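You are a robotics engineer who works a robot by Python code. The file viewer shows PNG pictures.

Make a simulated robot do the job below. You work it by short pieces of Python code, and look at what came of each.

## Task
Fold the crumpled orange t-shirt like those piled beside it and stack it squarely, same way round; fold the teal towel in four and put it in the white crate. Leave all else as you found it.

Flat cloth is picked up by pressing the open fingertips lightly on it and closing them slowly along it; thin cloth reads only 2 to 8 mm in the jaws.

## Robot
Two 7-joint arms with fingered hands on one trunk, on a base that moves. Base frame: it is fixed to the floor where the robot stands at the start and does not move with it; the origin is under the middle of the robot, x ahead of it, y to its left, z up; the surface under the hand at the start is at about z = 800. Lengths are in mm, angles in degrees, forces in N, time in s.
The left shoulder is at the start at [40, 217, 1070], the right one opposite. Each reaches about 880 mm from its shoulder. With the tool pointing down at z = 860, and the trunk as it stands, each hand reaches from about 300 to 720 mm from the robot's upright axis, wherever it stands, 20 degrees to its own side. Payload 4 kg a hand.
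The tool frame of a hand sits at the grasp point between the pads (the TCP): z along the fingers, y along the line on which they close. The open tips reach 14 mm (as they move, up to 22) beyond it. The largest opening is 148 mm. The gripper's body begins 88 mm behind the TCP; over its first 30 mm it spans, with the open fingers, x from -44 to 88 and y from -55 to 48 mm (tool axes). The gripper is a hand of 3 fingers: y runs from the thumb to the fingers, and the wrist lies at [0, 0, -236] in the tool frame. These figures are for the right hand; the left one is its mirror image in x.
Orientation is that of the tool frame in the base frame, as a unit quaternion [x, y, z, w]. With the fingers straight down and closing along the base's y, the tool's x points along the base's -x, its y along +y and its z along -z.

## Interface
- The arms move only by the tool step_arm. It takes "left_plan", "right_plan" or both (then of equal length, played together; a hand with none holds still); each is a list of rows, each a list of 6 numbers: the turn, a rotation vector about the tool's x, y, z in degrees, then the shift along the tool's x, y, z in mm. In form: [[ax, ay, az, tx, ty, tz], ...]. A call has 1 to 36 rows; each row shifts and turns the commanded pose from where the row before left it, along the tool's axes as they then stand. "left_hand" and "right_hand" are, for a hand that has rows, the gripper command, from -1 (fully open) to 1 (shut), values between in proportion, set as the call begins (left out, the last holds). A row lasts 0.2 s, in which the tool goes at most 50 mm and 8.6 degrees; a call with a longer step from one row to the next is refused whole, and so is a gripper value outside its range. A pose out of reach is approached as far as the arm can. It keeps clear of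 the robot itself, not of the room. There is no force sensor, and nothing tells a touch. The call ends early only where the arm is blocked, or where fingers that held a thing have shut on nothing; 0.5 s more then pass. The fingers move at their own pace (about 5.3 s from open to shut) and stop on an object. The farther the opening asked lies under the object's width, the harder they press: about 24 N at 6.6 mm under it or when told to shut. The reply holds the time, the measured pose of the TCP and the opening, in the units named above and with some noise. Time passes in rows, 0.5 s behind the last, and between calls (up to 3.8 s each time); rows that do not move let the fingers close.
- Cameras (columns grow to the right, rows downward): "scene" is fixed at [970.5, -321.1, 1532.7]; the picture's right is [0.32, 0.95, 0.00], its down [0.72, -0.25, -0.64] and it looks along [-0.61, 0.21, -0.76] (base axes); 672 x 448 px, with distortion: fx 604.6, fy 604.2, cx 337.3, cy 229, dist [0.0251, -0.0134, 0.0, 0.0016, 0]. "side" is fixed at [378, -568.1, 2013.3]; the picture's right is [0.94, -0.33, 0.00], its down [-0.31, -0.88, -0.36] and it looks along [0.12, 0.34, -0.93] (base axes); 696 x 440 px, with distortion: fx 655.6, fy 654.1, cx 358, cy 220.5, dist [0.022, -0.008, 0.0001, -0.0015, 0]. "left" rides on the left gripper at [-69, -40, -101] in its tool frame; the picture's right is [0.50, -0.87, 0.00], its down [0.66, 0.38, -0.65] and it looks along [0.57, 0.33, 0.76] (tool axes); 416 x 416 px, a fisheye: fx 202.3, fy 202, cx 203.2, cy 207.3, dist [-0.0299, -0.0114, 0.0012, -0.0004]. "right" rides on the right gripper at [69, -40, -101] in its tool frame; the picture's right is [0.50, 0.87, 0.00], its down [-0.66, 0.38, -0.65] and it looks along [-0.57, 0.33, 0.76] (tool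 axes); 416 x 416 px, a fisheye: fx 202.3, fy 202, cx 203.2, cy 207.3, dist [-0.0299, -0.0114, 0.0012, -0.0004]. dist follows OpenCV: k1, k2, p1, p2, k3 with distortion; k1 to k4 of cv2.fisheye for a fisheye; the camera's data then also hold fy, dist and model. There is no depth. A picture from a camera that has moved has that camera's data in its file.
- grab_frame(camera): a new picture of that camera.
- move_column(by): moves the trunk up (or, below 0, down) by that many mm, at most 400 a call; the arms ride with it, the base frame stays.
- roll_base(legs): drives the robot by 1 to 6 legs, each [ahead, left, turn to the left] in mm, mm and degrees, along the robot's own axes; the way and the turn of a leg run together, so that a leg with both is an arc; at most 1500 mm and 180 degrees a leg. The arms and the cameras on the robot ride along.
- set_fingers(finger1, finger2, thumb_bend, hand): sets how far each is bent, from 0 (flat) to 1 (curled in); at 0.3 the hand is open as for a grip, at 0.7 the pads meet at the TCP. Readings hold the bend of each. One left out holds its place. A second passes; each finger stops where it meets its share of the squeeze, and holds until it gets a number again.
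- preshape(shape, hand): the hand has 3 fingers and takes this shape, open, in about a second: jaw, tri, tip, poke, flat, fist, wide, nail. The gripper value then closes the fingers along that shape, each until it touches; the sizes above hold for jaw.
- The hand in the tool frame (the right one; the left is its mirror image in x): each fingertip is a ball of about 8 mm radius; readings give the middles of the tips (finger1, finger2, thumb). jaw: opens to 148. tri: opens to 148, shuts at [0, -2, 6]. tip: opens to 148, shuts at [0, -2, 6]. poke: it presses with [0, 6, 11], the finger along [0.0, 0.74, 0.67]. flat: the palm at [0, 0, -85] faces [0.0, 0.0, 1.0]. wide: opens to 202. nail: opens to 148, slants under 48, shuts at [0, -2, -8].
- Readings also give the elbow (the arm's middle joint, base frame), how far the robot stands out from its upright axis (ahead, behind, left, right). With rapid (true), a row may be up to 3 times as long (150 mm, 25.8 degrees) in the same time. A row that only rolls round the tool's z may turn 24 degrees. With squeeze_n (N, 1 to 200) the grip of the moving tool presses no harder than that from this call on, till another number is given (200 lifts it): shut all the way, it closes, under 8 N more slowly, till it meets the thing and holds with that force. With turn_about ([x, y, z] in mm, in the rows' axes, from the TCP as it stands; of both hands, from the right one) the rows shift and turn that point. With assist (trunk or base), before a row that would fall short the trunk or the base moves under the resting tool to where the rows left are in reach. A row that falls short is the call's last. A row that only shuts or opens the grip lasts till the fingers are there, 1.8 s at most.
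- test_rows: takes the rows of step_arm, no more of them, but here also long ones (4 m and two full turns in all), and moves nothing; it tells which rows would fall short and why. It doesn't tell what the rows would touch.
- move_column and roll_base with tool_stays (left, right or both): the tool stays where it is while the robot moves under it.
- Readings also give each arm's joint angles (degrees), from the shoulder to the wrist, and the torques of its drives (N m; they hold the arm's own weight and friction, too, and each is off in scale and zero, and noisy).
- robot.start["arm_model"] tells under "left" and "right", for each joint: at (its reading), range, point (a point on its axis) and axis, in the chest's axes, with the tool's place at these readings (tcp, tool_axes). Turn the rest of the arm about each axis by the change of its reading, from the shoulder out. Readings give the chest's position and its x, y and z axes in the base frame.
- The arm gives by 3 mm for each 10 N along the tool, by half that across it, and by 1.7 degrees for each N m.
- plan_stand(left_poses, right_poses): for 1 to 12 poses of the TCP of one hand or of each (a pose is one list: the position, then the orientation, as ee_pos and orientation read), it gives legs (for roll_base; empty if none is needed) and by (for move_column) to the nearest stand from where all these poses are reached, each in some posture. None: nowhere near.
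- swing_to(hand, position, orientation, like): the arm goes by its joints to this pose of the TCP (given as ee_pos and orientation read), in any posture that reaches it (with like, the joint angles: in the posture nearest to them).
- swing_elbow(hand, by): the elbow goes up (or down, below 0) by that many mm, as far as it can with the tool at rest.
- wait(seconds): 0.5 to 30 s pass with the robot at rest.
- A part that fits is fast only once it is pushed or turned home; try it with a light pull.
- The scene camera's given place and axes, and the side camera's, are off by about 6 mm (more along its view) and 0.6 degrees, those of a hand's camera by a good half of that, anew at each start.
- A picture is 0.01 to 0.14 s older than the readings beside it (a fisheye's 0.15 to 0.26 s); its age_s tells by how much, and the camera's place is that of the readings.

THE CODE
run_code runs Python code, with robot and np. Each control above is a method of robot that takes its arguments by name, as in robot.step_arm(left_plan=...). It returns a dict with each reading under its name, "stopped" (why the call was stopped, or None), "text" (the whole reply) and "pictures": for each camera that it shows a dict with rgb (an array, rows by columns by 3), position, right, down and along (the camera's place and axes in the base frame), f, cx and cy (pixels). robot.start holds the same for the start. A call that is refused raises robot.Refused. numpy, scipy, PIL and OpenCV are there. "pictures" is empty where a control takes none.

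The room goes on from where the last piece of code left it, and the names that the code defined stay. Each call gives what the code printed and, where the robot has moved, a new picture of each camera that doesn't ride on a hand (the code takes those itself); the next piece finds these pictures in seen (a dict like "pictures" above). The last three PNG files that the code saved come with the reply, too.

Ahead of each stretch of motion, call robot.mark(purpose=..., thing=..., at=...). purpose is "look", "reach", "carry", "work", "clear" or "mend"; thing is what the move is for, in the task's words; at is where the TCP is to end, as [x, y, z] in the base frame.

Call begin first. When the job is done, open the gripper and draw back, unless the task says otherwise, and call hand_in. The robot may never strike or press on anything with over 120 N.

Request:
begin()

```text
The code runs in /workdir/runs/start0.
time: 0.0
left_ee_pos: [543.4, 106.2, 1027.5]
left_orientation: [0.0, 1.0, 0.0, 0.0]
left_gripper_width: 147.9
left_shape: jaw
left_bend: [0.3, 0.3, 0.3]
left_fingertips: [[-70.8, 41.2, 5.4], [71.0, 41.2, 5.7], [-0.1, -81.8, 5.3]]
left_joint angles: [116.1, 20.5, -98.4, 76.0, -107.2, 119.3, -75.4]
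left_joint torques: [18.69, -0.92, 5.39, -1.86, 0.24, 0.0, 0.06]
left_elbow: [358.0, 317.0, 1221.0]
right_ee_pos: [367.0, -264.6, 1029.1]
right_orientation: [-0.002, 1.0, 0.0, -0.001]
right_gripper_width: 147.9
right_shape: jaw
right_bend: [0.3, 0.3, 0.3]
right_fingertips: [[71.3, 41.6, 6.5], [-70.6, 41.0, 6.4], [0.0, -82.1, 5.9]]
right_joint angles: [110.2, 54.8, -74.9, 120.1, -118.9, 142.9, 105.6]
right_joint torques: [9.77, -1.78, 4.1, -1.82, 0.05, 0.05, 0.04]
right_elbow: [257.0, -498.0, 1158.0]
trunk travel left (down, up): [-239.0, 266.0]
robot x, y, heading: [-2.1, 0.8, -0.2]
stands out: [640.0, 280.0, 390.0, 570.0]
chest position: [4.7, -1.0, 1068.9]
chest axes: [[1.0, 0.0, -0.0044], [0.0, 1.0, 0.0009], [0.0044, -0.0009, 1.0]]
at 0 s; pictures: scene, side
```

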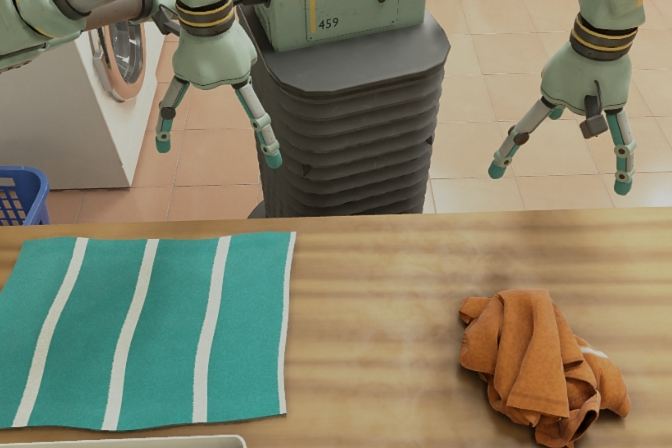

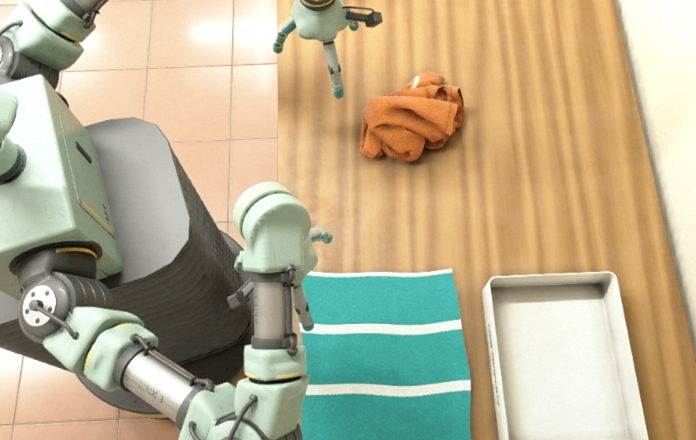

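```python
import numpy as np, cv2, json
from PIL import Image
print(robot.start.keys())
print(robot.start['arm_model'])
pics={}
for c in ['scene','side','left','right']:
    r=robot.grab_frame(camera=c)
    p=r['pictures'][c]
    pics[c]=p
    print(c,{k:(v if k!='rgb' else v.shape) for k,v in p.items()})
def save(name,rgb,s=2):
    Image.fromarray(cv2.resize(rgb,None,fx=s,fy=s,interpolation=cv2.INTER_CUBIC)).save(name)
save('l.png',pics['left']['rgb'])
save('r.png',pics['right']['rgb'])
```

```text
dict_keys(['stopped', 'text', 'time', 'left_ee_pos', 'left_orientation', 'left_gripper_width', 'left_shape', 'left_bend', 'left_fingertips', 'left_joint angles', 'left_joint torques', 'left_elbow', 'right_ee_pos', 'right_orientation', 'right_gripper_width', 'right_shape', 'right_bend', 'right_fingertips', 'right_joint angles', 'right_joint torques', 'right_elbow', 'trunk travel left (down, up)', 'robot x, y, heading', 'stands out', 'chest position', 'chest axes', 'pictures', 'arm_model'])
{'left': {'at': [116.12, 20.53, -98.39, 76.02, -107.23, 119.34, -75.4], 'range': [[-66.0, 170.0], [-23.0, 147.0], [-147.0, 147.0], [2.0, 144.0], [-164.0, 164.0], [-164.0, 164.0], [-172.0, 172.0]], 'point': [[35.3, 147.4, 0.8], [35.3, 217.6, 0.8], [127.2, 256.0, 46.3], [353.0, 317.9, 153.3], [425.2, 262.5, 176.3], [532.3, 108.7, 199.7], [532.8, 108.6, 144.7]], 'axis': [[0.0, -1.0, 0.0009], [-0.4442, 0.0008, 0.8959], [-0.839, -0.351, -0.4157], [0.3936, 0.1358, -0.9092], [-0.5671, 0.8142, -0.1239], [0.2137, 0.8392, 0.5], [-0.0085, 0.0023, 1.0]], 'slides': [False, False, False, False, False, False, False], 'tcp': [534.3, 108.2, -36.0], 'tool_axes': [[-1.0, -0.0004, -0.0085], [-0.0004, 1.0, -0.0023], [0.0085, -0.0023, -1.0]]}, 'right': {'at': [110.21, 54.77, -74.9, 120.13, -118.89, 142.88, 105.6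], 'range': [[-66.0, 170.0], [-23.0, 147.0], [-147.0, 147.0], [2.0, 144.0], [-164.0, 164.0], [-164.0, 164.0], [-172.0, 172.0]], 'point': [[35.3, -145.4, 1.1], [35.3, -215.6, 1.2], [94.5, -305.0, 23.4], [252.1, -497.1, 90.7], [301.6, -430.6, 134.7], [356.2, -262.1, 200.4], [356.6, -262.2, 145.4]], 'axis': [[0.0, -1.0, 0.0009], [0.3496, -0.0009, -0.9369], [0.5404, -0.8167, 0.2025], [-0.537, -0.1495, 0.8302], [0.2889, 0.8921, 0.3475], [-0.2318, 0.8321, -0.5039], [0.0071, -0.0025, -1.0]], 'slides': [False, False, False, False, False, False, False], 'tcp': [357.9, -262.7, -35.3], 'tool_axes': [[-1.0, -0.0029, -0.0071], [-0.0029, 1.0, -0.0026], [0.0071, -0.0025, -1.0]]}}
scene {'position': array([ 970.5, -321.1, 1532.7]), 'right': array([0.3226, 0.9465, 0.    ]), 'down': array([ 0.7238, -0.2467, -0.6444]), 'along': array([-0.61  ,  0.2079, -0.7647]), 'f': 604.6, 'cx': 337.3, 'cy': 229.0, 'fy': 604.2, 'dist': array([ 0.0251, -0.0134,  0.    ,  0.0016,  0.    ]), 'model': 'radial', 'age_s': 0.06, 'rgb': (448, 672, 3)}
side {'position': array([ 378. , -568.1, 2013.3]), 'right': array([ 0.9435, -0.3314,  0.    ]), 'down': array([-0.309 , -0.8799, -0.3608]), 'along': array([ 0.1196,  0.3404, -0.9326]), 'f': 655.6, 'cx': 358.0, 'cy': 220.5, 'fy': 654.1, 'dist': array([ 0.022 , -0.008 ,  0.0001, -0.0015,  0.    ]), 'model': 'radial', 'age_s': 0.087, 'rgb': (440, 696, 3)}
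left {'position': array([ 611.8,   66.5, 1127.3]), 'right': array([-4.990e-01, -8.666e-01,  7.000e-04]), 'down': array([-0.6552,  0.3778,  0.6542]), 'along': array([-0.5673,  0.326 , -0.7563]), 'f': 202.3, 'cx': 203.2, 'cy': 207.3, 'fy': 202.0, 'dist': array([-0.0299, -0.0114,  0.0012, -0.0004]), 'model': 'fisheye', 'age_s': 0.218, 'rgb': (416, 416, 3)}
right {'position': array([ 297.4, -303.2, 1130.4]), 'right': array([-5.032e-01,  8.642e-01,  3.000e-04]), 'down': array([0.6551, 0.3813, 0.6522]), 'along': array([ 0.5635,  0.3285, -0.758 ]), 'f': 202.3, 'cx': 203.2, 'cy': 207.3, 'fy': 202.0, 'dist': array([-0.0299, -0.0114,  0.0012, -0.0004]), 'model': 'fisheye', 'age_s': 0.168, 'rgb': (416, 416, 3)}
at 0 s; pictures: l.png, r.png
```

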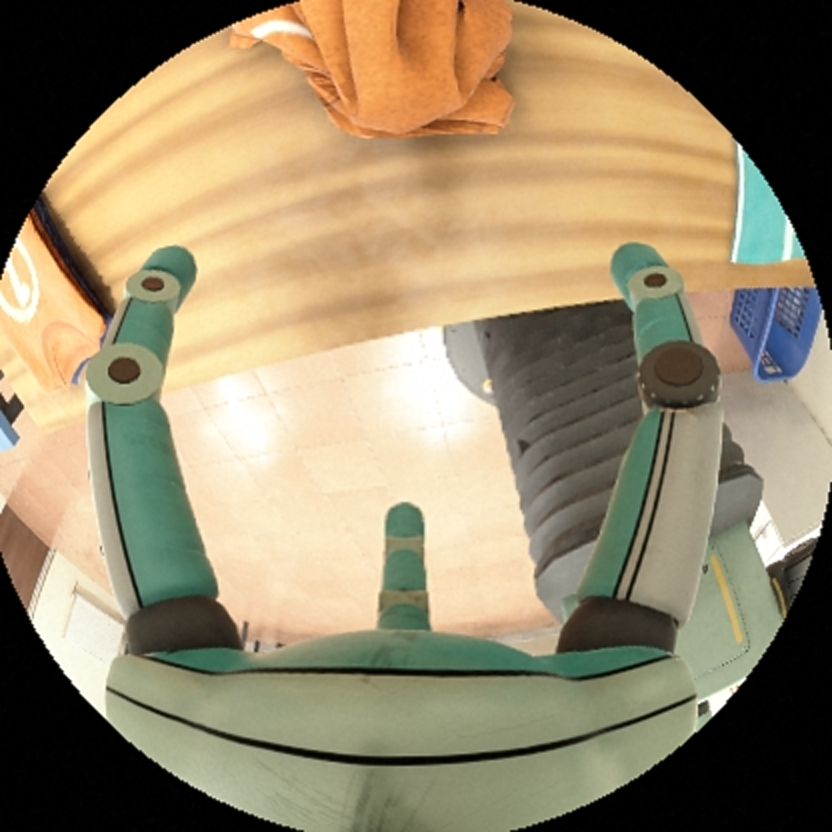

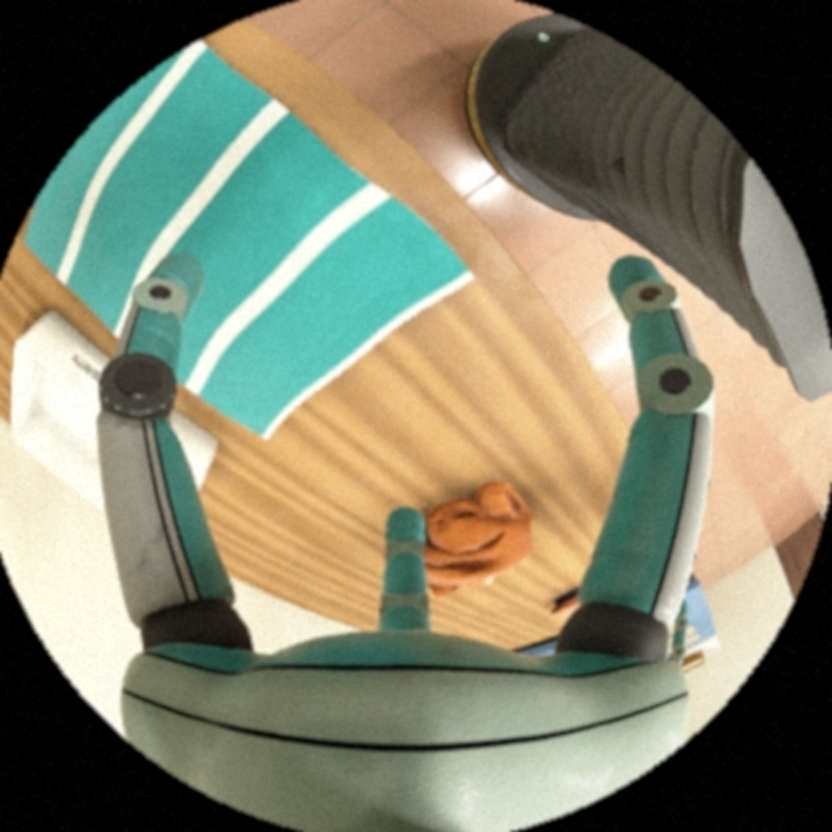

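```python
from scipy.spatial.transform import Rotation as Rot, Slerp
def proj(p,P):
    P=np.asarray(P,float); d=P-p['position']
    x=d@p['right']; y=d@p['down']; z=d@p['along']
    k=p['dist']
    if p['model']=='fisheye':
        r=np.hypot(x,y); th=np.arctan2(r,z)
        td=th*(1+k[0]*th**2+k[1]*th**4+k[2]*th**6+k[3]*th**8)
        s=td/np.maximum(r,1e-9)
        u=p['cx']+p['f']*x*s; v=p['cy']+p['fy']*y*s
        bad=th>1.35
    else:
        zz=np.maximum(z,1e-6); a=x/zz;b=y/zz;r2=a*a+b*b
        f=1+k[0]*r2+k[1]*r2**2+k[4]*r2**3
        u=p['cx']+p['f']*(a*f+2*k[2]*a*b+k[3]*(r2+2*a*a)); v=p['cy']+p['fy']*(b*f+k[2]*(r2+2*b*b)+2*k[3]*a*b)
        bad=(z<=0)|(r2>1.2)
    u=np.where(bad,-1e4,u); v=np.where(bad,-1e4,v)
    return np.stack([u,v],-1)
def ray(p,uv):
    uv=np.asarray(uv,float).reshape(-1,1,2)
    K=np.array([[p['f'],0,p['cx']],[0,p['fy'],p['cy']],[0,0,1]])
    if p['model']=='fisheye': n=cv2.fisheye.undistortPoints(uv,K,np.array(p['dist']).reshape(4,1))
    else: n=cv2.undistortPoints(uv,K,np.array(p['dist']))
    n=n.reshape(-1,2)
    d=n[:,:1]*p['right']+n[:,1:]*p['down']+p['along']
    return d/np.linalg.norm(d,axis=1,keepdims=True)
def onz(p,uv,z=800):
    d=ray(p,uv); t=(z-p['position'][2])/d[:,2]
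    return p['position']+d*t[:,None]
def tri(obs):
    A=np.zeros((3,3));b=np.zeros(3)
    for p,uv in obs:
        d=ray(p,uv)[0]; M=np.eye(3)-np.outer(d,d); A+=M; b+=M@p['position']
    X=np.linalg.solve(A,b)
    return X,[float(np.linalg.norm(np.cross(X-p['position'],ray(p,uv)[0]))) for p,uv in obs]
def top(p,x0=200,x1=1100,y0=-900,y1=900,z=800,s=1.0,grid=100,name=None,marks=[]):
    # picture up = +x, picture left = +y
    W=int((y1-y0)*s);H=int((x1-x0)*s)
    Y,X=np.meshgrid(y1-(np.arange(W)+.5)/s,x1-(np.arange(H)+.5)/s)
    uv=proj(p,np.stack([X,Y,np.full_like(X,z)],-1)).astype(np.float32)
    im=cv2.remap(p['rgb'],uv[...,0],uv[...,1],cv2.INTER_CUBIC)
    if grid:
        ov=im.copy()
        for x in range(int(np.ceil(x0/grid)*grid),int(x1)+1,grid):
            r=int((x1-x)*s); cv2.line(ov,(0,r),(W,r),(0,0,0),1)
        for y in range(int(np.ceil(y0/grid)*grid),int(y1)+1,grid):
            c=int((y1-y)*s); cv2.line(ov,(c,0),(c,H),(0,0,0),1)
        im=cv2.addWeighted(ov,.25,im,.75,0)
        for x in range(int(np.ceil(x0/grid)*grid),int(x1)+1,grid):
            r=int((x1-x)*s); cv2.putText(im,str(x),(2,r-2),0,.45,(0,0,255),1)
        for y in range(int(np.ceil(y0/grid)*grid),int(y1)+1,grid):
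            c=int((y1-y)*s); cv2.putText(im,str(y),(c+2,12),0,.45,(0,0,255),1)
    for m in marks:
        cv2.circle(im,(int((y1-m[1])*s),int((x1-m[0])*s)),4,(255,0,255),-1)
    if name: Image.fromarray(im).save(name)
    return im
a=top(pics['scene'],s=.8); b=top(pics['side'],s=.8)
Image.fromarray(np.vstack([a,b])).save('t1.png')
a=top(pics['left'],s=.8); b=top(pics['right'],s=.8)
Image.fromarray(np.vstack([a,b])).save('t2.png')
```

```text
at 0 s; pictures: t1.png, t2.png
```

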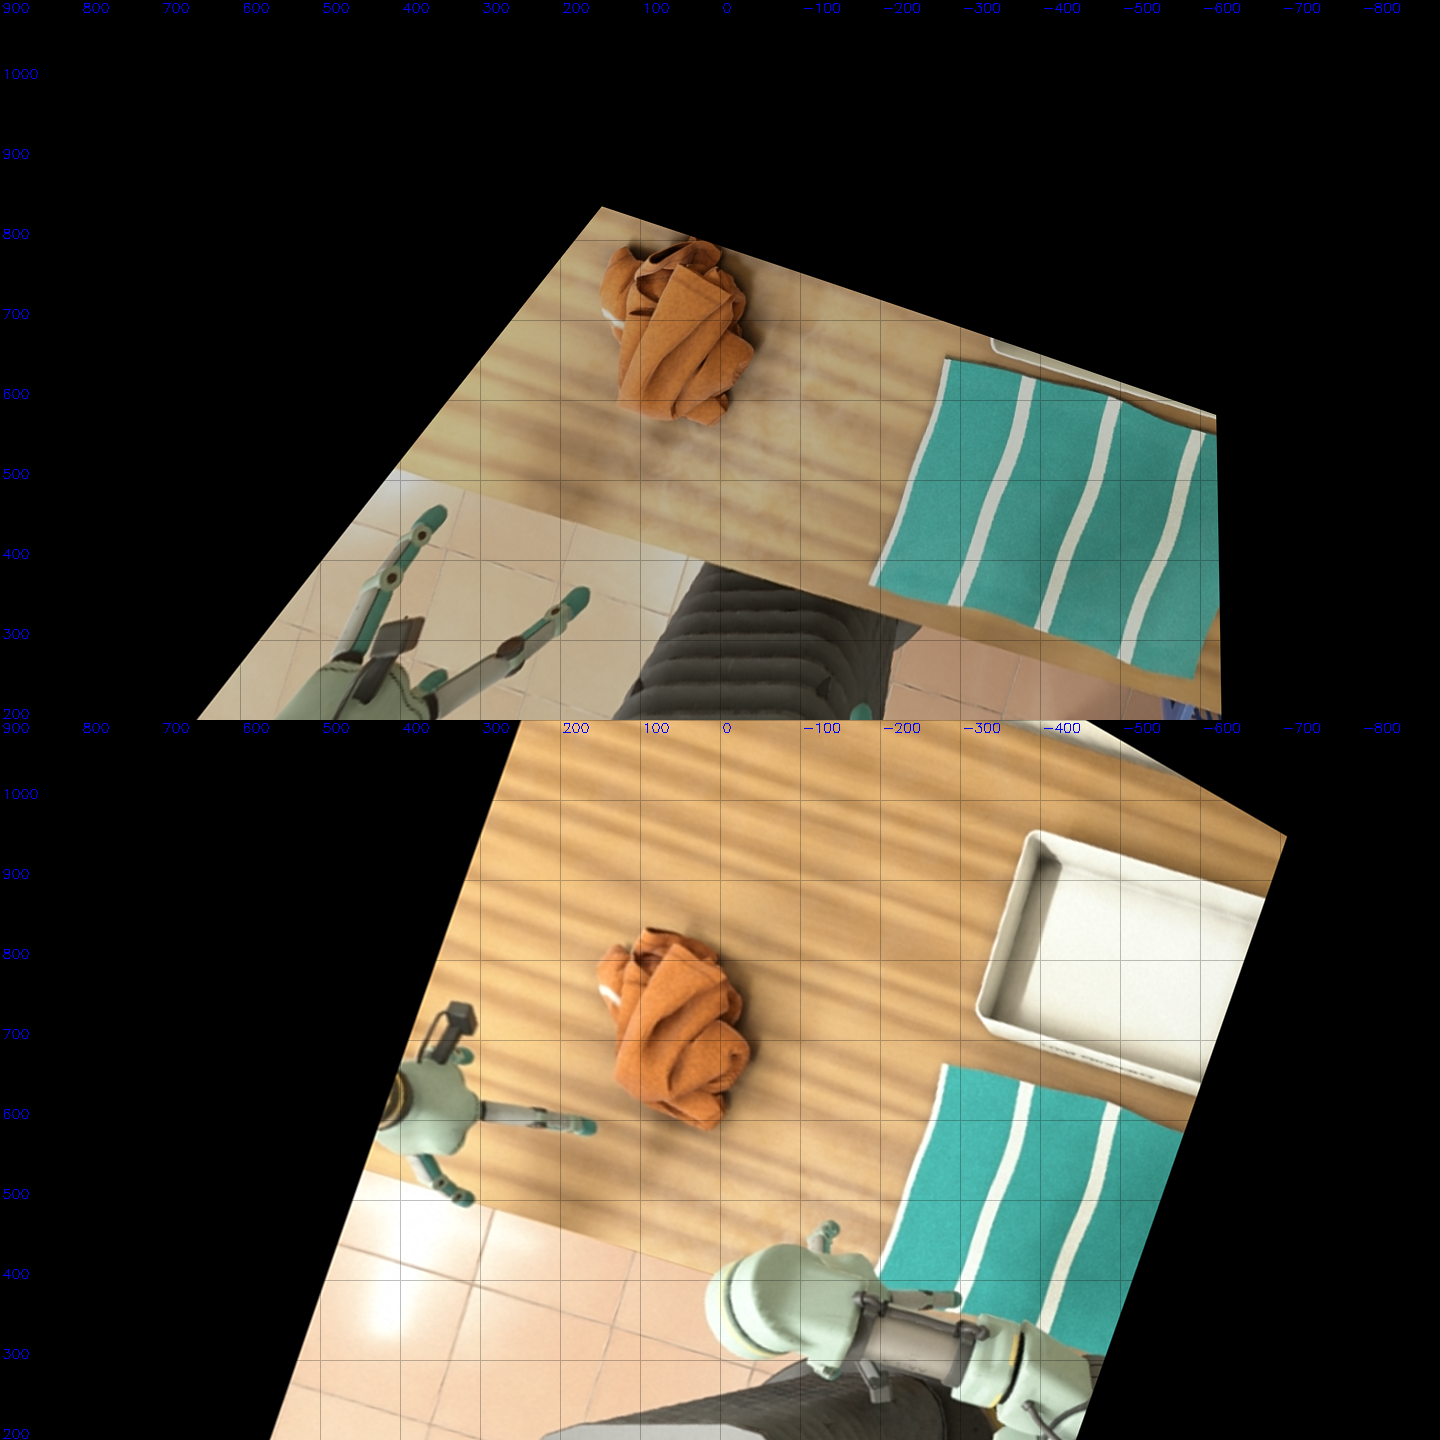

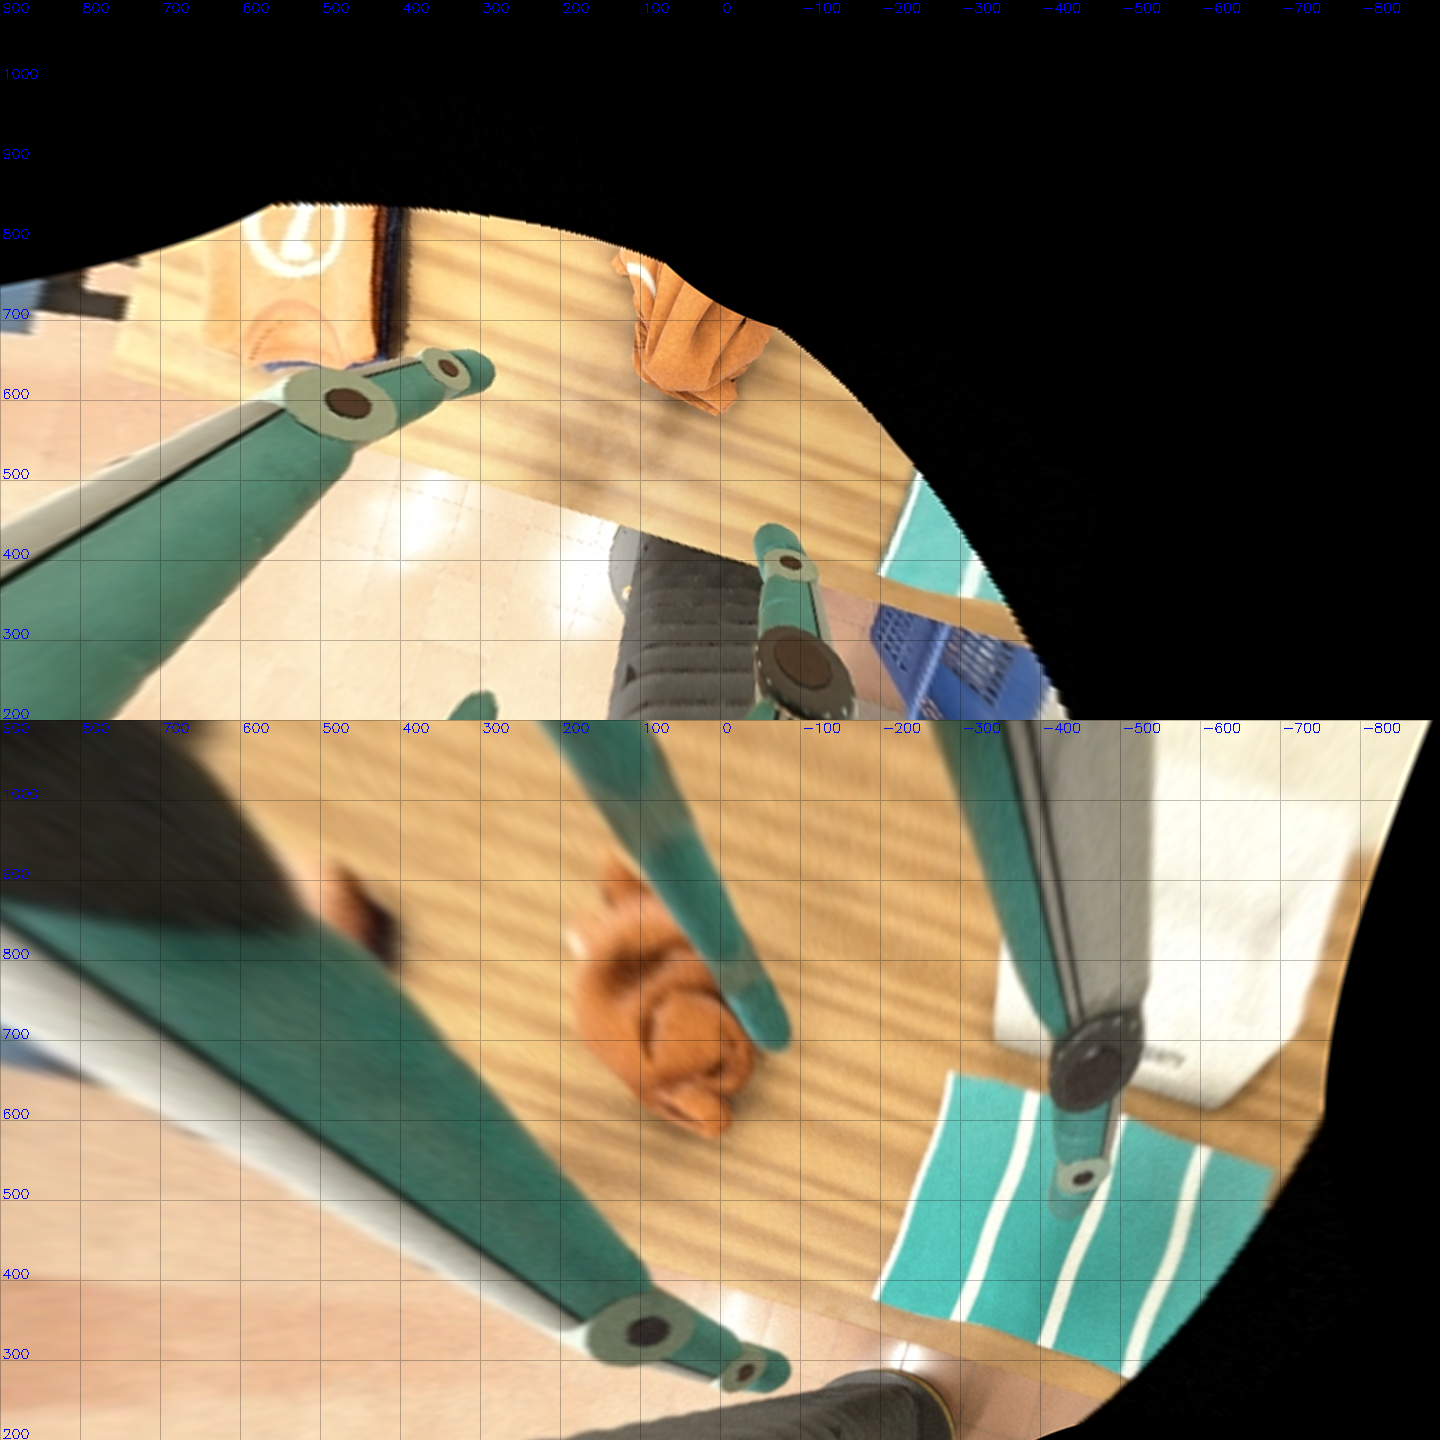

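```python
def avg(c,n=6):
    ps=[robot.grab_frame(camera=c)['pictures'][c] for _ in range(n)]
    p=dict(ps[-1]); p['rgb']=np.mean([q['rgb'].astype(float) for q in ps],0).round().astype(np.uint8)
    return p
def crop(p,u0,v0,u1,v1,s=5,name=None,step=20,gamma=1.0):
    im=p['rgb'][v0:v1,u0:u1]
    im=cv2.resize(im,None,fx=s,fy=s,interpolation=cv2.INTER_LANCZOS4)
    if gamma!=1: im=(255*(im/255.)**gamma).astype(np.uint8)
    im=np.ascontiguousarray(im)
    for u in range(int(np.ceil(u0/step)*step),u1,step):
        c=int((u-u0+.5)*s); cv2.line(im,(c,0),(c,8),(0,0,255),1); cv2.putText(im,str(u),(c+2,18),0,.4,(0,0,255),1)
    for v in range(int(np.ceil(v0/step)*step),v1,step):
        c=int((v-v0+.5)*s); cv2.line(im,(0,c),(8,c),(0,0,255),1); cv2.putText(im,str(v),(10,c+4),0,.4,(0,0,255),1)
    if name: Image.fromarray(im).save(name)
    return im
P0={c:avg(c) for c in ['scene','side','left','right']}
crop(P0['scene'],445,275,645,448,6,'a.png',gamma=.8)
crop(P0['side'],345,60,480,175,8,'b.png')
crop(P0['left'],0,0,280,240,4,'c.png',gamma=1.5)
print(robot.grab_frame(camera='side')['time'])
```

```text
Traceback (most recent call last):
  File "code3", line 21, in <module>
    print(robot.grab_frame(camera='side')['time'])
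          ~~~~~~~~~~~~~~~~~~~~~~~~~~~~~~~^^^^^^^^
KeyError: 'time'
at 0 s; pictures: a.png, b.png, c.png
```

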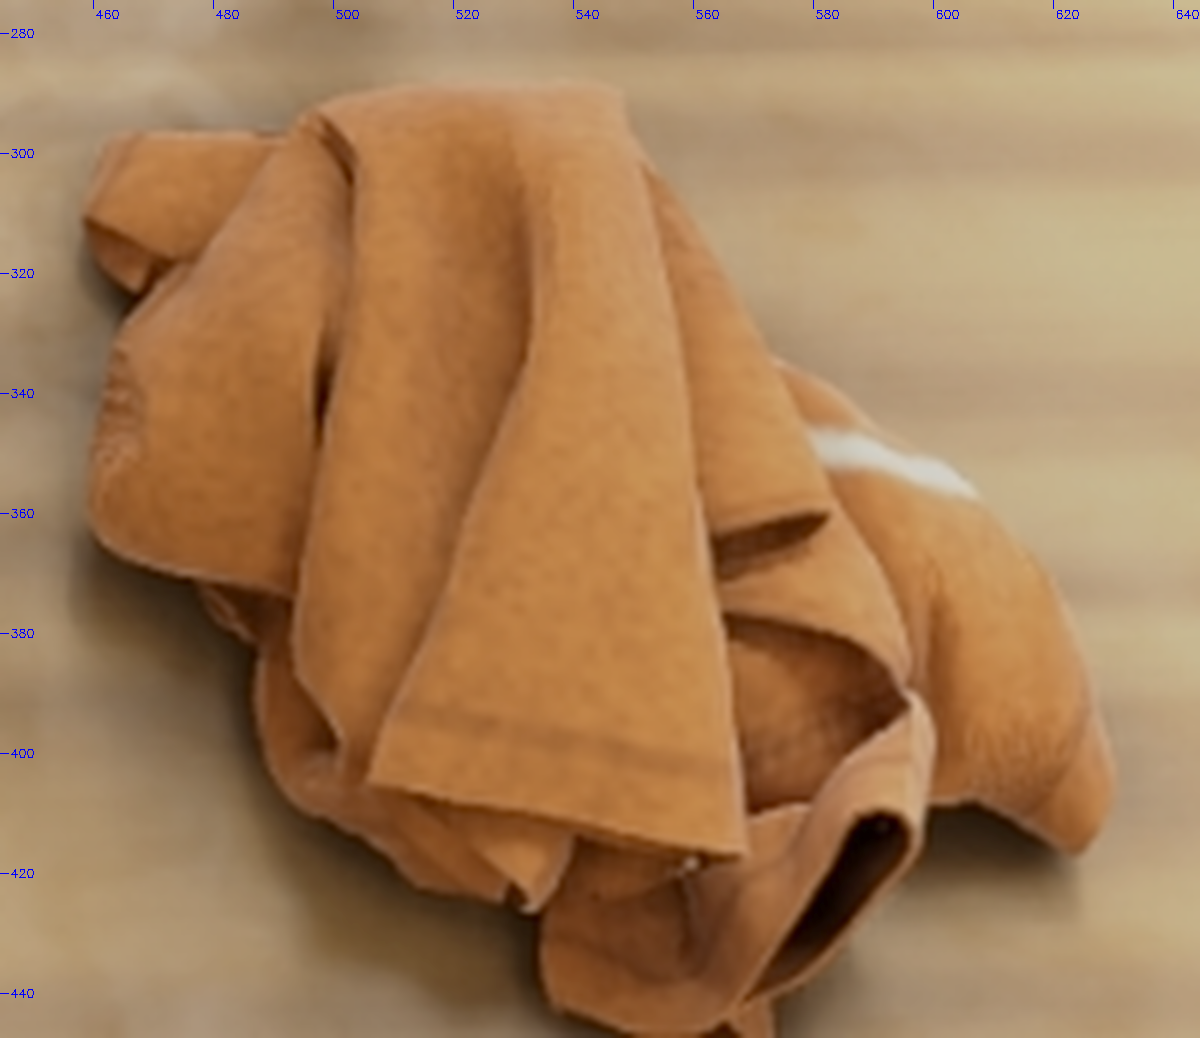

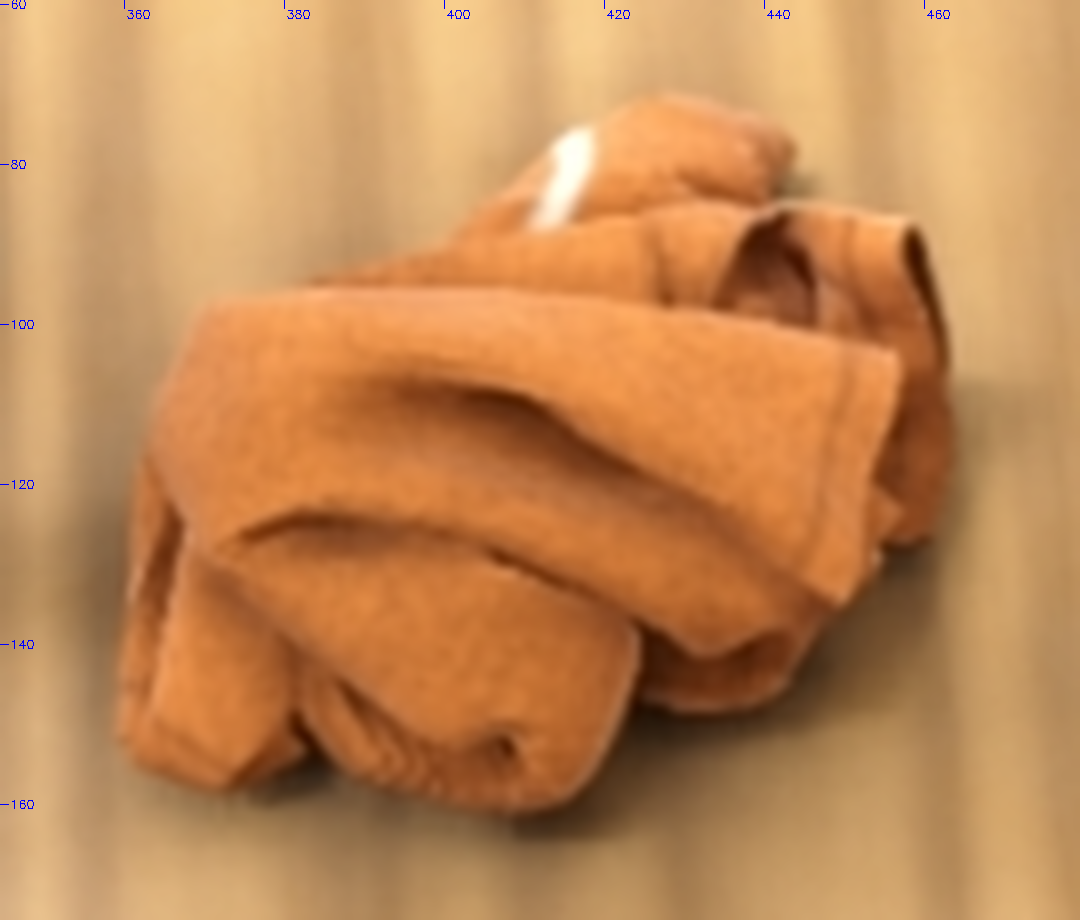

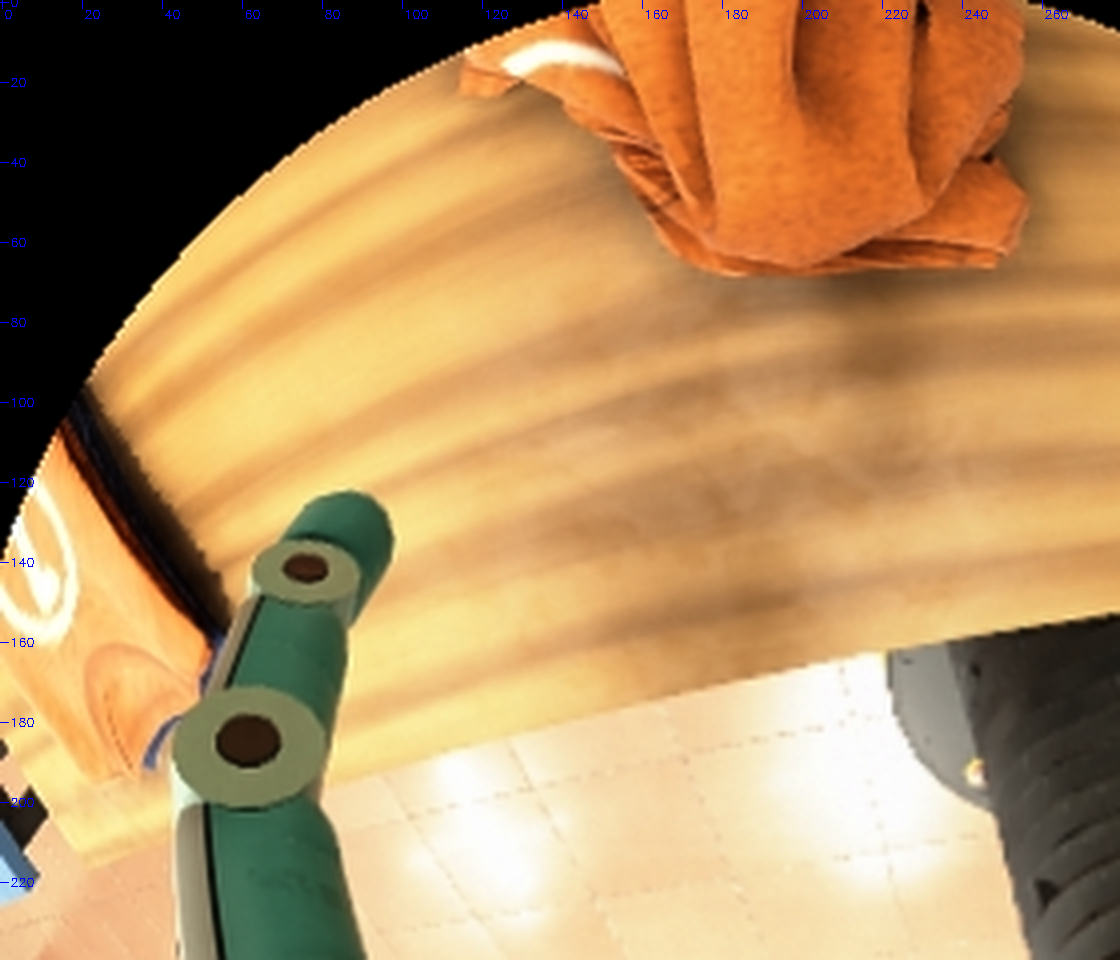

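```python
crop(P0['scene'],0,200,330,448,4,'a.png')
crop(P0['side'],270,250,696,440,3,'b.png')
crop(P0['right'],0,0,300,320,3,'c.png')
# table edge
for c,uv in [('scene',[[60,225],[240,219.5],[480,211.5],[660,207.5]]),('side',[[278,10],[278,90],[277.5,170]])]:
    print(c,onz(P0[c],uv).round(1))
print('hem corner',tri([(P0['scene'],[568.5,417.5]),(P0['side'],[456.8,103.5])]))
print('hem 2',tri([(P0['scene'],[506,405]),(P0['side'],[450,135])]))
print('loop',tri([(P0['scene'],[595,410]),(P0['side'],[458.5,88])]))
print('near corner',tri([(P0['scene'],[458.5,310.5]),(P0['side'],[372,158])]))
print('left',tri([(P0['scene'],[623.5,417]),(P0['side'],[443.5,78])]))
```

```text
scene [[ 235.9 -536.5  800. ]
 [ 316.7 -263.4  800. ]
 [ 425.5  108.9  800. ]
 [ 511.5  387.5  800. ]]
side [[532.7 416.8 800. ]
 [471.4 215.7 800. ]
 [415.2  33.9 800. ]]
hem corner (array([791.80130435,  14.17841589, 879.0648327 ]), [2.431428854777973, 2.4314288547779137])
hem 2 (array([754.67276564, -42.70473387, 872.28490266]), [1.3506568613134535, 1.350656861313383])
loop (array([799.93635567,  33.99841049, 902.08882556]), [2.2112712133377275, 2.211271213337994])
near corner (array([600.84094813, -19.83250641, 830.81853982]), [1.1472033755383084, 1.1472033755382605])
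left (array([801.66766207,  96.38966675, 842.84327222]), [4.564509870900083, 4.564509870900197])
at 0 s; pictures: a.png, b.png, c.png
```

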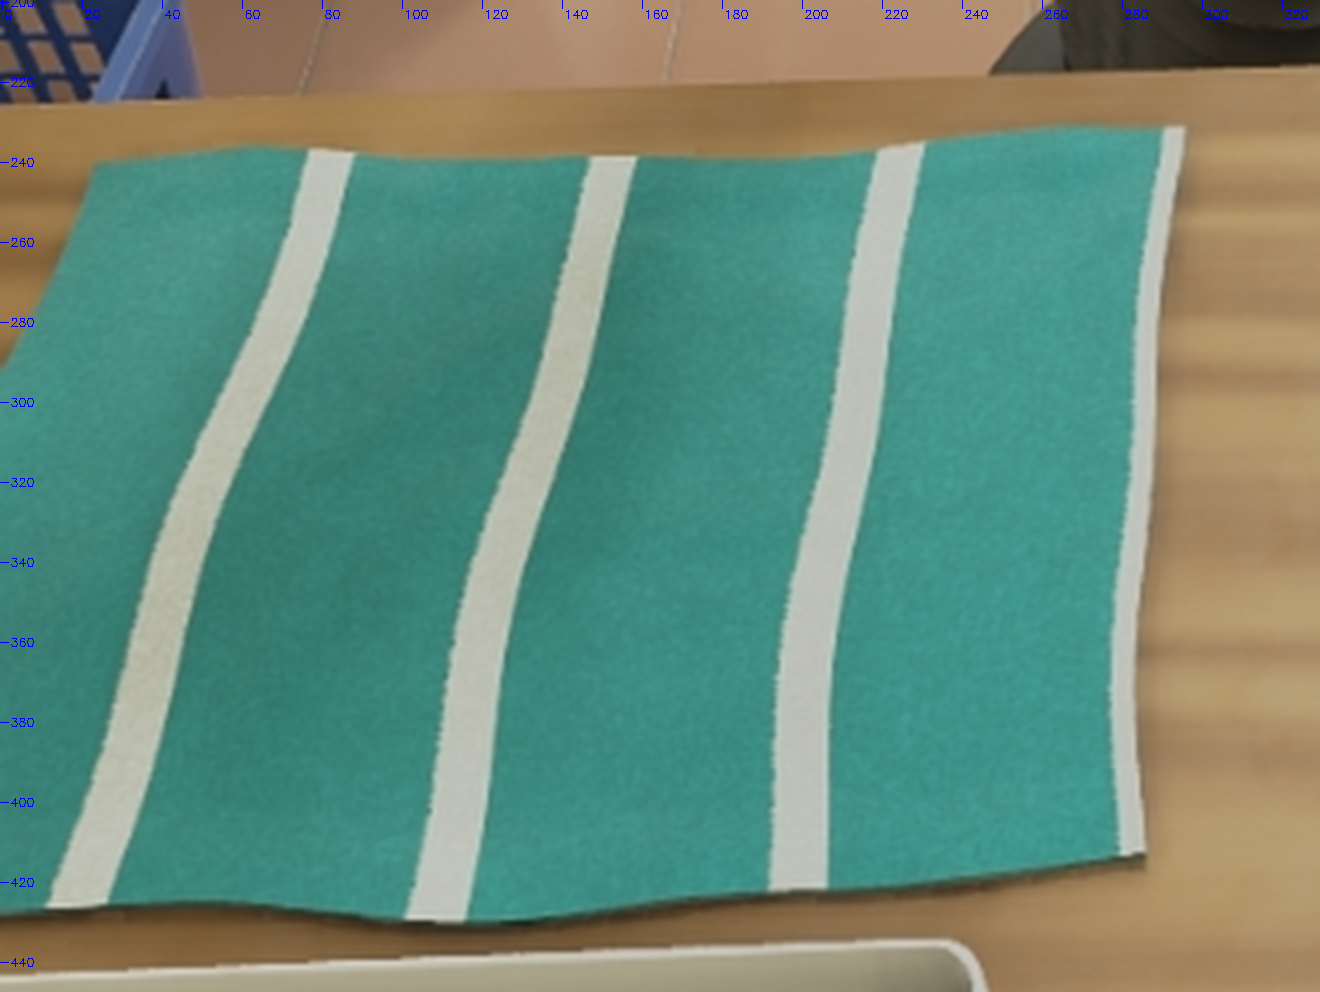

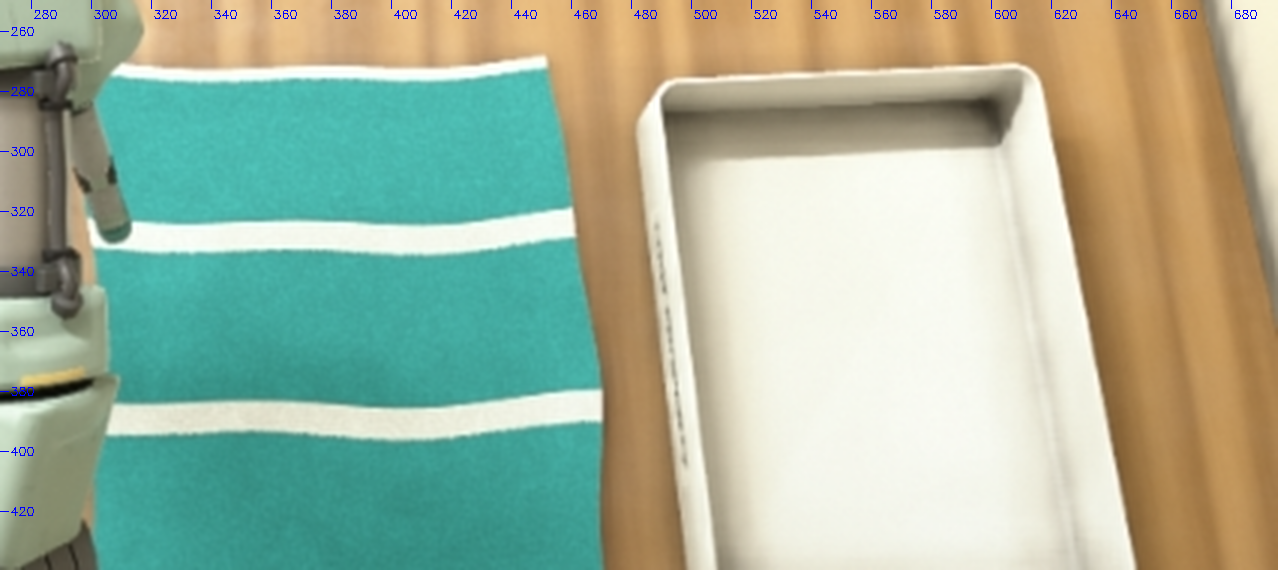

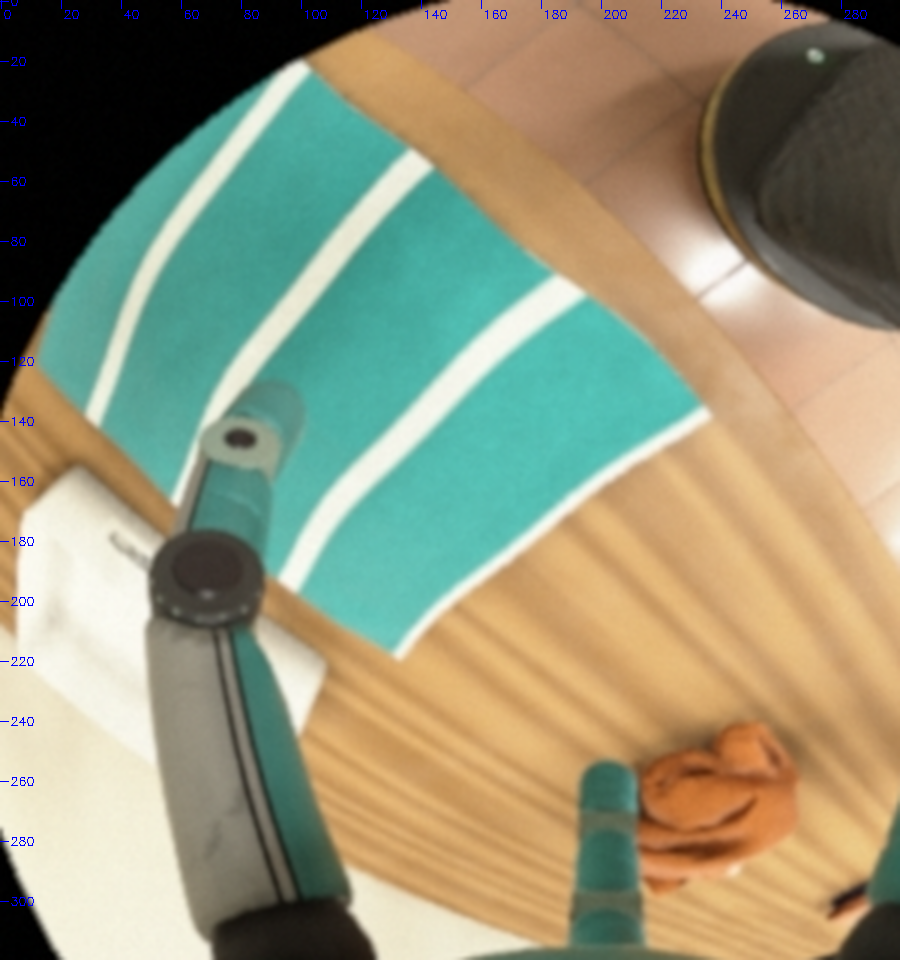

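```python
S=dict(robot.start)
def pose(h,S_=None):
    s=S_ or S
    return np.array(s[h+'_ee_pos'],float),Rot.from_quat(s[h+'_orientation'])
def tips(h,S_=None):
    s=S_ or S
    p,R=pose(h,s); return p+R.apply(np.array(s[h+'_fingertips'],float))
def tipsheet(ps,name,r=14,s=8,S_=None):
    rows=[]
    for c,p in ps.items():
        row=[]
        for h in ['left','right']:
            for t in tips(h,S_):
                uv=proj(p,t)
                M=np.array([[s,0,-(uv[0]-r)*s],[0,s,-(uv[1]-r)*s]])
                im=cv2.warpAffine(p['rgb'],M,(2*r*s,2*r*s),flags=cv2.INTER_CUBIC)
                rad=8*p['f']/np.linalg.norm(t-p['position'])*s
                cv2.circle(im,(r*s,r*s),int(rad),(255,0,0),1)
                cv2.putText(im,'%s %.1f %.1f'%(h[0],*uv),(2,12),0,.45,(0,0,255),1)
                row.append(im)
        rows.append(np.hstack(row))
    Image.fromarray(np.vstack(rows)).save(name)
tipsheet(P0,'a.png',r=20,s=6)
```

```text
at 0 s; pictures: a.png
```

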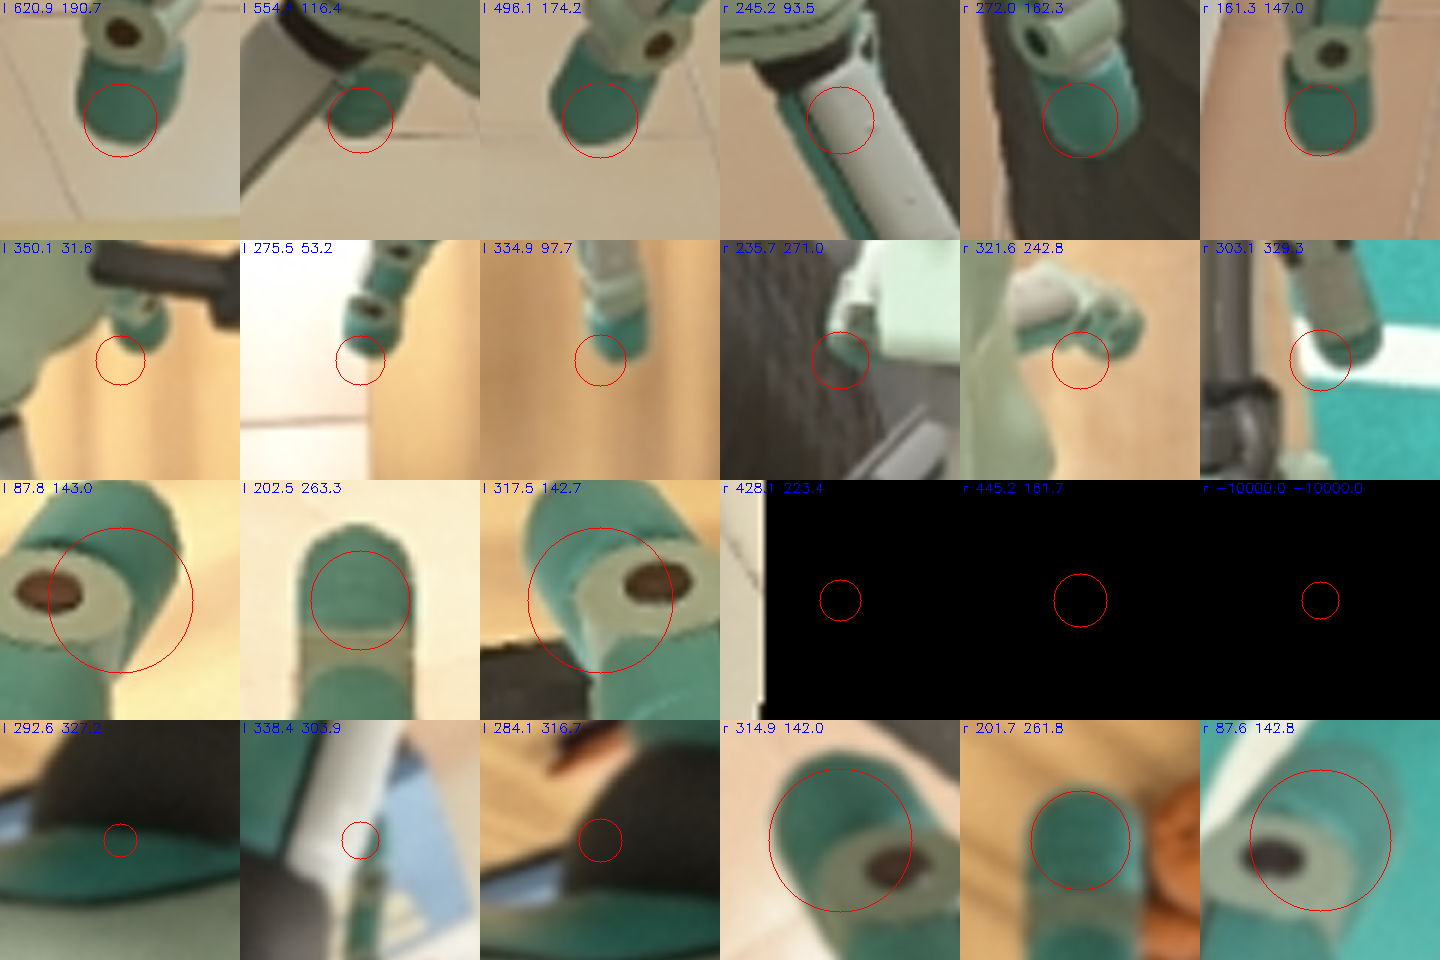

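```python
from scipy.optimize import least_squares
CAL={c:np.zeros(6) for c in ['scene','side','left','right']}
def fix(p,c,x=None):
    x=CAL[c] if x is None else x
    if 'raw' in p: p=p['raw']
    A=np.stack([p['right'],p['down'],p['along']],1)
    U,_,Vt=np.linalg.svd(A); A=U@Vt
    B=A@Rot.from_rotvec(np.radians(x[3:])).as_matrix()
    q=dict(p); q['raw']=p; q['position']=p['position']+A@x[:3]
    q['right'],q['down'],q['along']=B.T
    return q
L=tips('left');Rr=tips('right')
KN=[] # (cam, pic, X, uv, sigma)
for X,uv in [(L[0],(621.2,188.7)),(L[1],(554.2,113.9)),(L[2],(494.1,172.2)),(Rr[1],(273.5,161.6)),(Rr[2],(162.1,146.3))]: KN.append(('scene',P0['scene'],X,uv,1))
for X,uv in [(L[0],(353.4,26.3)),(L[1],(277.5,48.7)),(L[2],(338.4,93.7)),(Rr[1],(326.6,238.1)),(Rr[2],(307.9,325.3))]: KN.append(('side',P0['side'],X,uv,1))
for X,uv in [(L[0],(85.8,134.5)),(L[1],(202,258.8)),(L[2],(317,135.7))]: KN.append(('left',P0['left'],X,uv,2.5))
for X,uv in [(Rr[0],(315.4,138.7)),(Rr[1],(202,260.3)),(Rr[2],(89.1,138.8))]: KN.append(('right',P0['right'],X,uv,2.5))
SH=[dict(scene=(285.3,412.5),side=(451.5,268),right=(132.3,219.3)),
 dict(scene=(295.5,231),right=(236.7,137.3),left=(365.5,131.5)),
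 dict(scene=(199,421.3),side=(460.3,323.3),right=(95.5,195.5)),
 dict(scene=(108.3,429.3),side=(470,384.3)),
 dict(scene=(224.5,235.8),right=(190,94)),dict(scene=(152.7,238.3),right=(140.3,52.3)),dict(scene=(82.2,237),right=(99.5,20.5)),
 dict(scene=(18.7,425.3),right=(30.5,139.5)),
 dict(scene=(568.5,417.5),side=(456.8,103.5)),dict(scene=(506,405),side=(450,135))]
SH=[[(c,P0[c],uv) for c,uv in d.items()] for d in SH]
def BA():
    cs=list(CAL); X0=[tri([(p,uv) for c,p,uv in o])[0] for o in SH]
    def res(x):
        cal={c:x[6*i:6*i+6] for i,c in enumerate(cs)}; r=[]
        for c in cs:
            k=1 if c in('scene','side') else .55
            r+=list(cal[c]/(k*np.array([4,4,7,.4,.4,.4])))
        for c,p,X,uv,s in KN: r+=list((proj(fix(p,c,cal[c]),X)-uv)/s)
        for j,o in enumerate(SH):
            for c,p,uv in o: r+=list((proj(fix(p,c,cal[c]),x[24+3*j:27+3*j])-uv)/.8)
        return np.array(r)
    s=least_squares(res,np.r_[np.concatenate([CAL[c] for c in cs]),np.ravel(X0)],loss='soft_l1')
    for i,c in enumerate(cs): CAL[c]=s.x[6*i:6*i+6]; print(c,CAL[c].round(2))
    print(s.x[24:].reshape(-1,3).round(1)); print('rms',np.sqrt(np.mean(s.fun**2)))
BA()
Q0={c:fix(P0[c],c) for c in P0}
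for c,uv in [('scene',[[0,225.3],[240,218.8],[330,216.3],[480,211.5],[660,207.5]]),('side',[[278,10],[278,90],[277.5,170]])]:
    E=onz(Q0[c],uv); print(c,E.round(1),np.degrees(np.arctan(np.polyfit(E[:,1],E[:,0],1)[0])))
```

```text
scene [ 0.05 -0.45 -3.17 -0.19 -0.09  0.2 ]
side [-1.71  1.72  3.13 -0.29 -0.29  0.28]
left [ 0.58  4.1   2.36 -0.12 -0.04  0.04]
right [-0.4   2.12 -0.09 -0.1   0.01 -0.02]
[[ 657.1 -285.4  807.9]
 [ 376.7 -190.6  806.3]
 [ 632.5 -389.2  807. ]
 [ 605.9 -496.5  806.6]
 [ 350.1 -296.8  806.9]
 [ 318.7 -402.9  806.8]
 [ 281.  -506.1  807.9]
 [ 563.8 -600.5  805.4]
 [ 788.9   21.   854.9]
 [ 750.6  -37.4  849.1]]
rms 0.4536298073680105
scene [[ 206.1 -629.6  800. ]
 [ 317.5 -265.6  800. ]
 [ 359.8 -127.   800. ]
 [ 429.6  105.9  800. ]
 [ 516.7  383.2  800. ]] 17.01125032716635
side [[523.4 407.6 800. ]
 [462.  208.5 800. ]
 [405.5  28.2 800. ]] 17.253711615375938
at 0 s; pictures: none, as the robot has not moved
```

```python
ANG=-17.1
RT=Rot.from_euler('z',ANG,degrees=True)
def B(P): return RT.apply(np.asarray(P,float))      # table -> base
def T(P): return RT.inv().apply(np.asarray(P,float))  # base -> table
def toT(p):
    q=dict(p); q.pop('raw',None)
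    for k in ['position','right','down','along']: q[k]=T(p[k])
    return q
def cam(c,n=3):
    p=avg(c,n); q=toT(fix(p,c)); q['base']=p; return q
T0={c:toT(Q0[c]) for c in Q0}
kw=dict(x0=300,x1=1200,y0=-700,y1=1100,s=.8,z=803)
Image.fromarray(np.vstack([top(T0['scene'],**kw),top(T0['side'],**kw)])).save('t1.png')
kw['z']=840
Image.fromarray(np.vstack([top(T0['left'],**kw)])).save('t2.png')
print(T([788.9,21,855]),T([750.6,-37.4,849]),T(S['left_ee_pos']),T(S['right_ee_pos']))
```

```text
[747.85026254 252.04006589 855.        ] [728.41534507 184.96000937 849.        ] [ 488.1508417  261.2867309 1027.5      ] [ 428.57910649 -144.99003236 1029.1       ]
at 0 s; pictures: t1.png, t2.png
```

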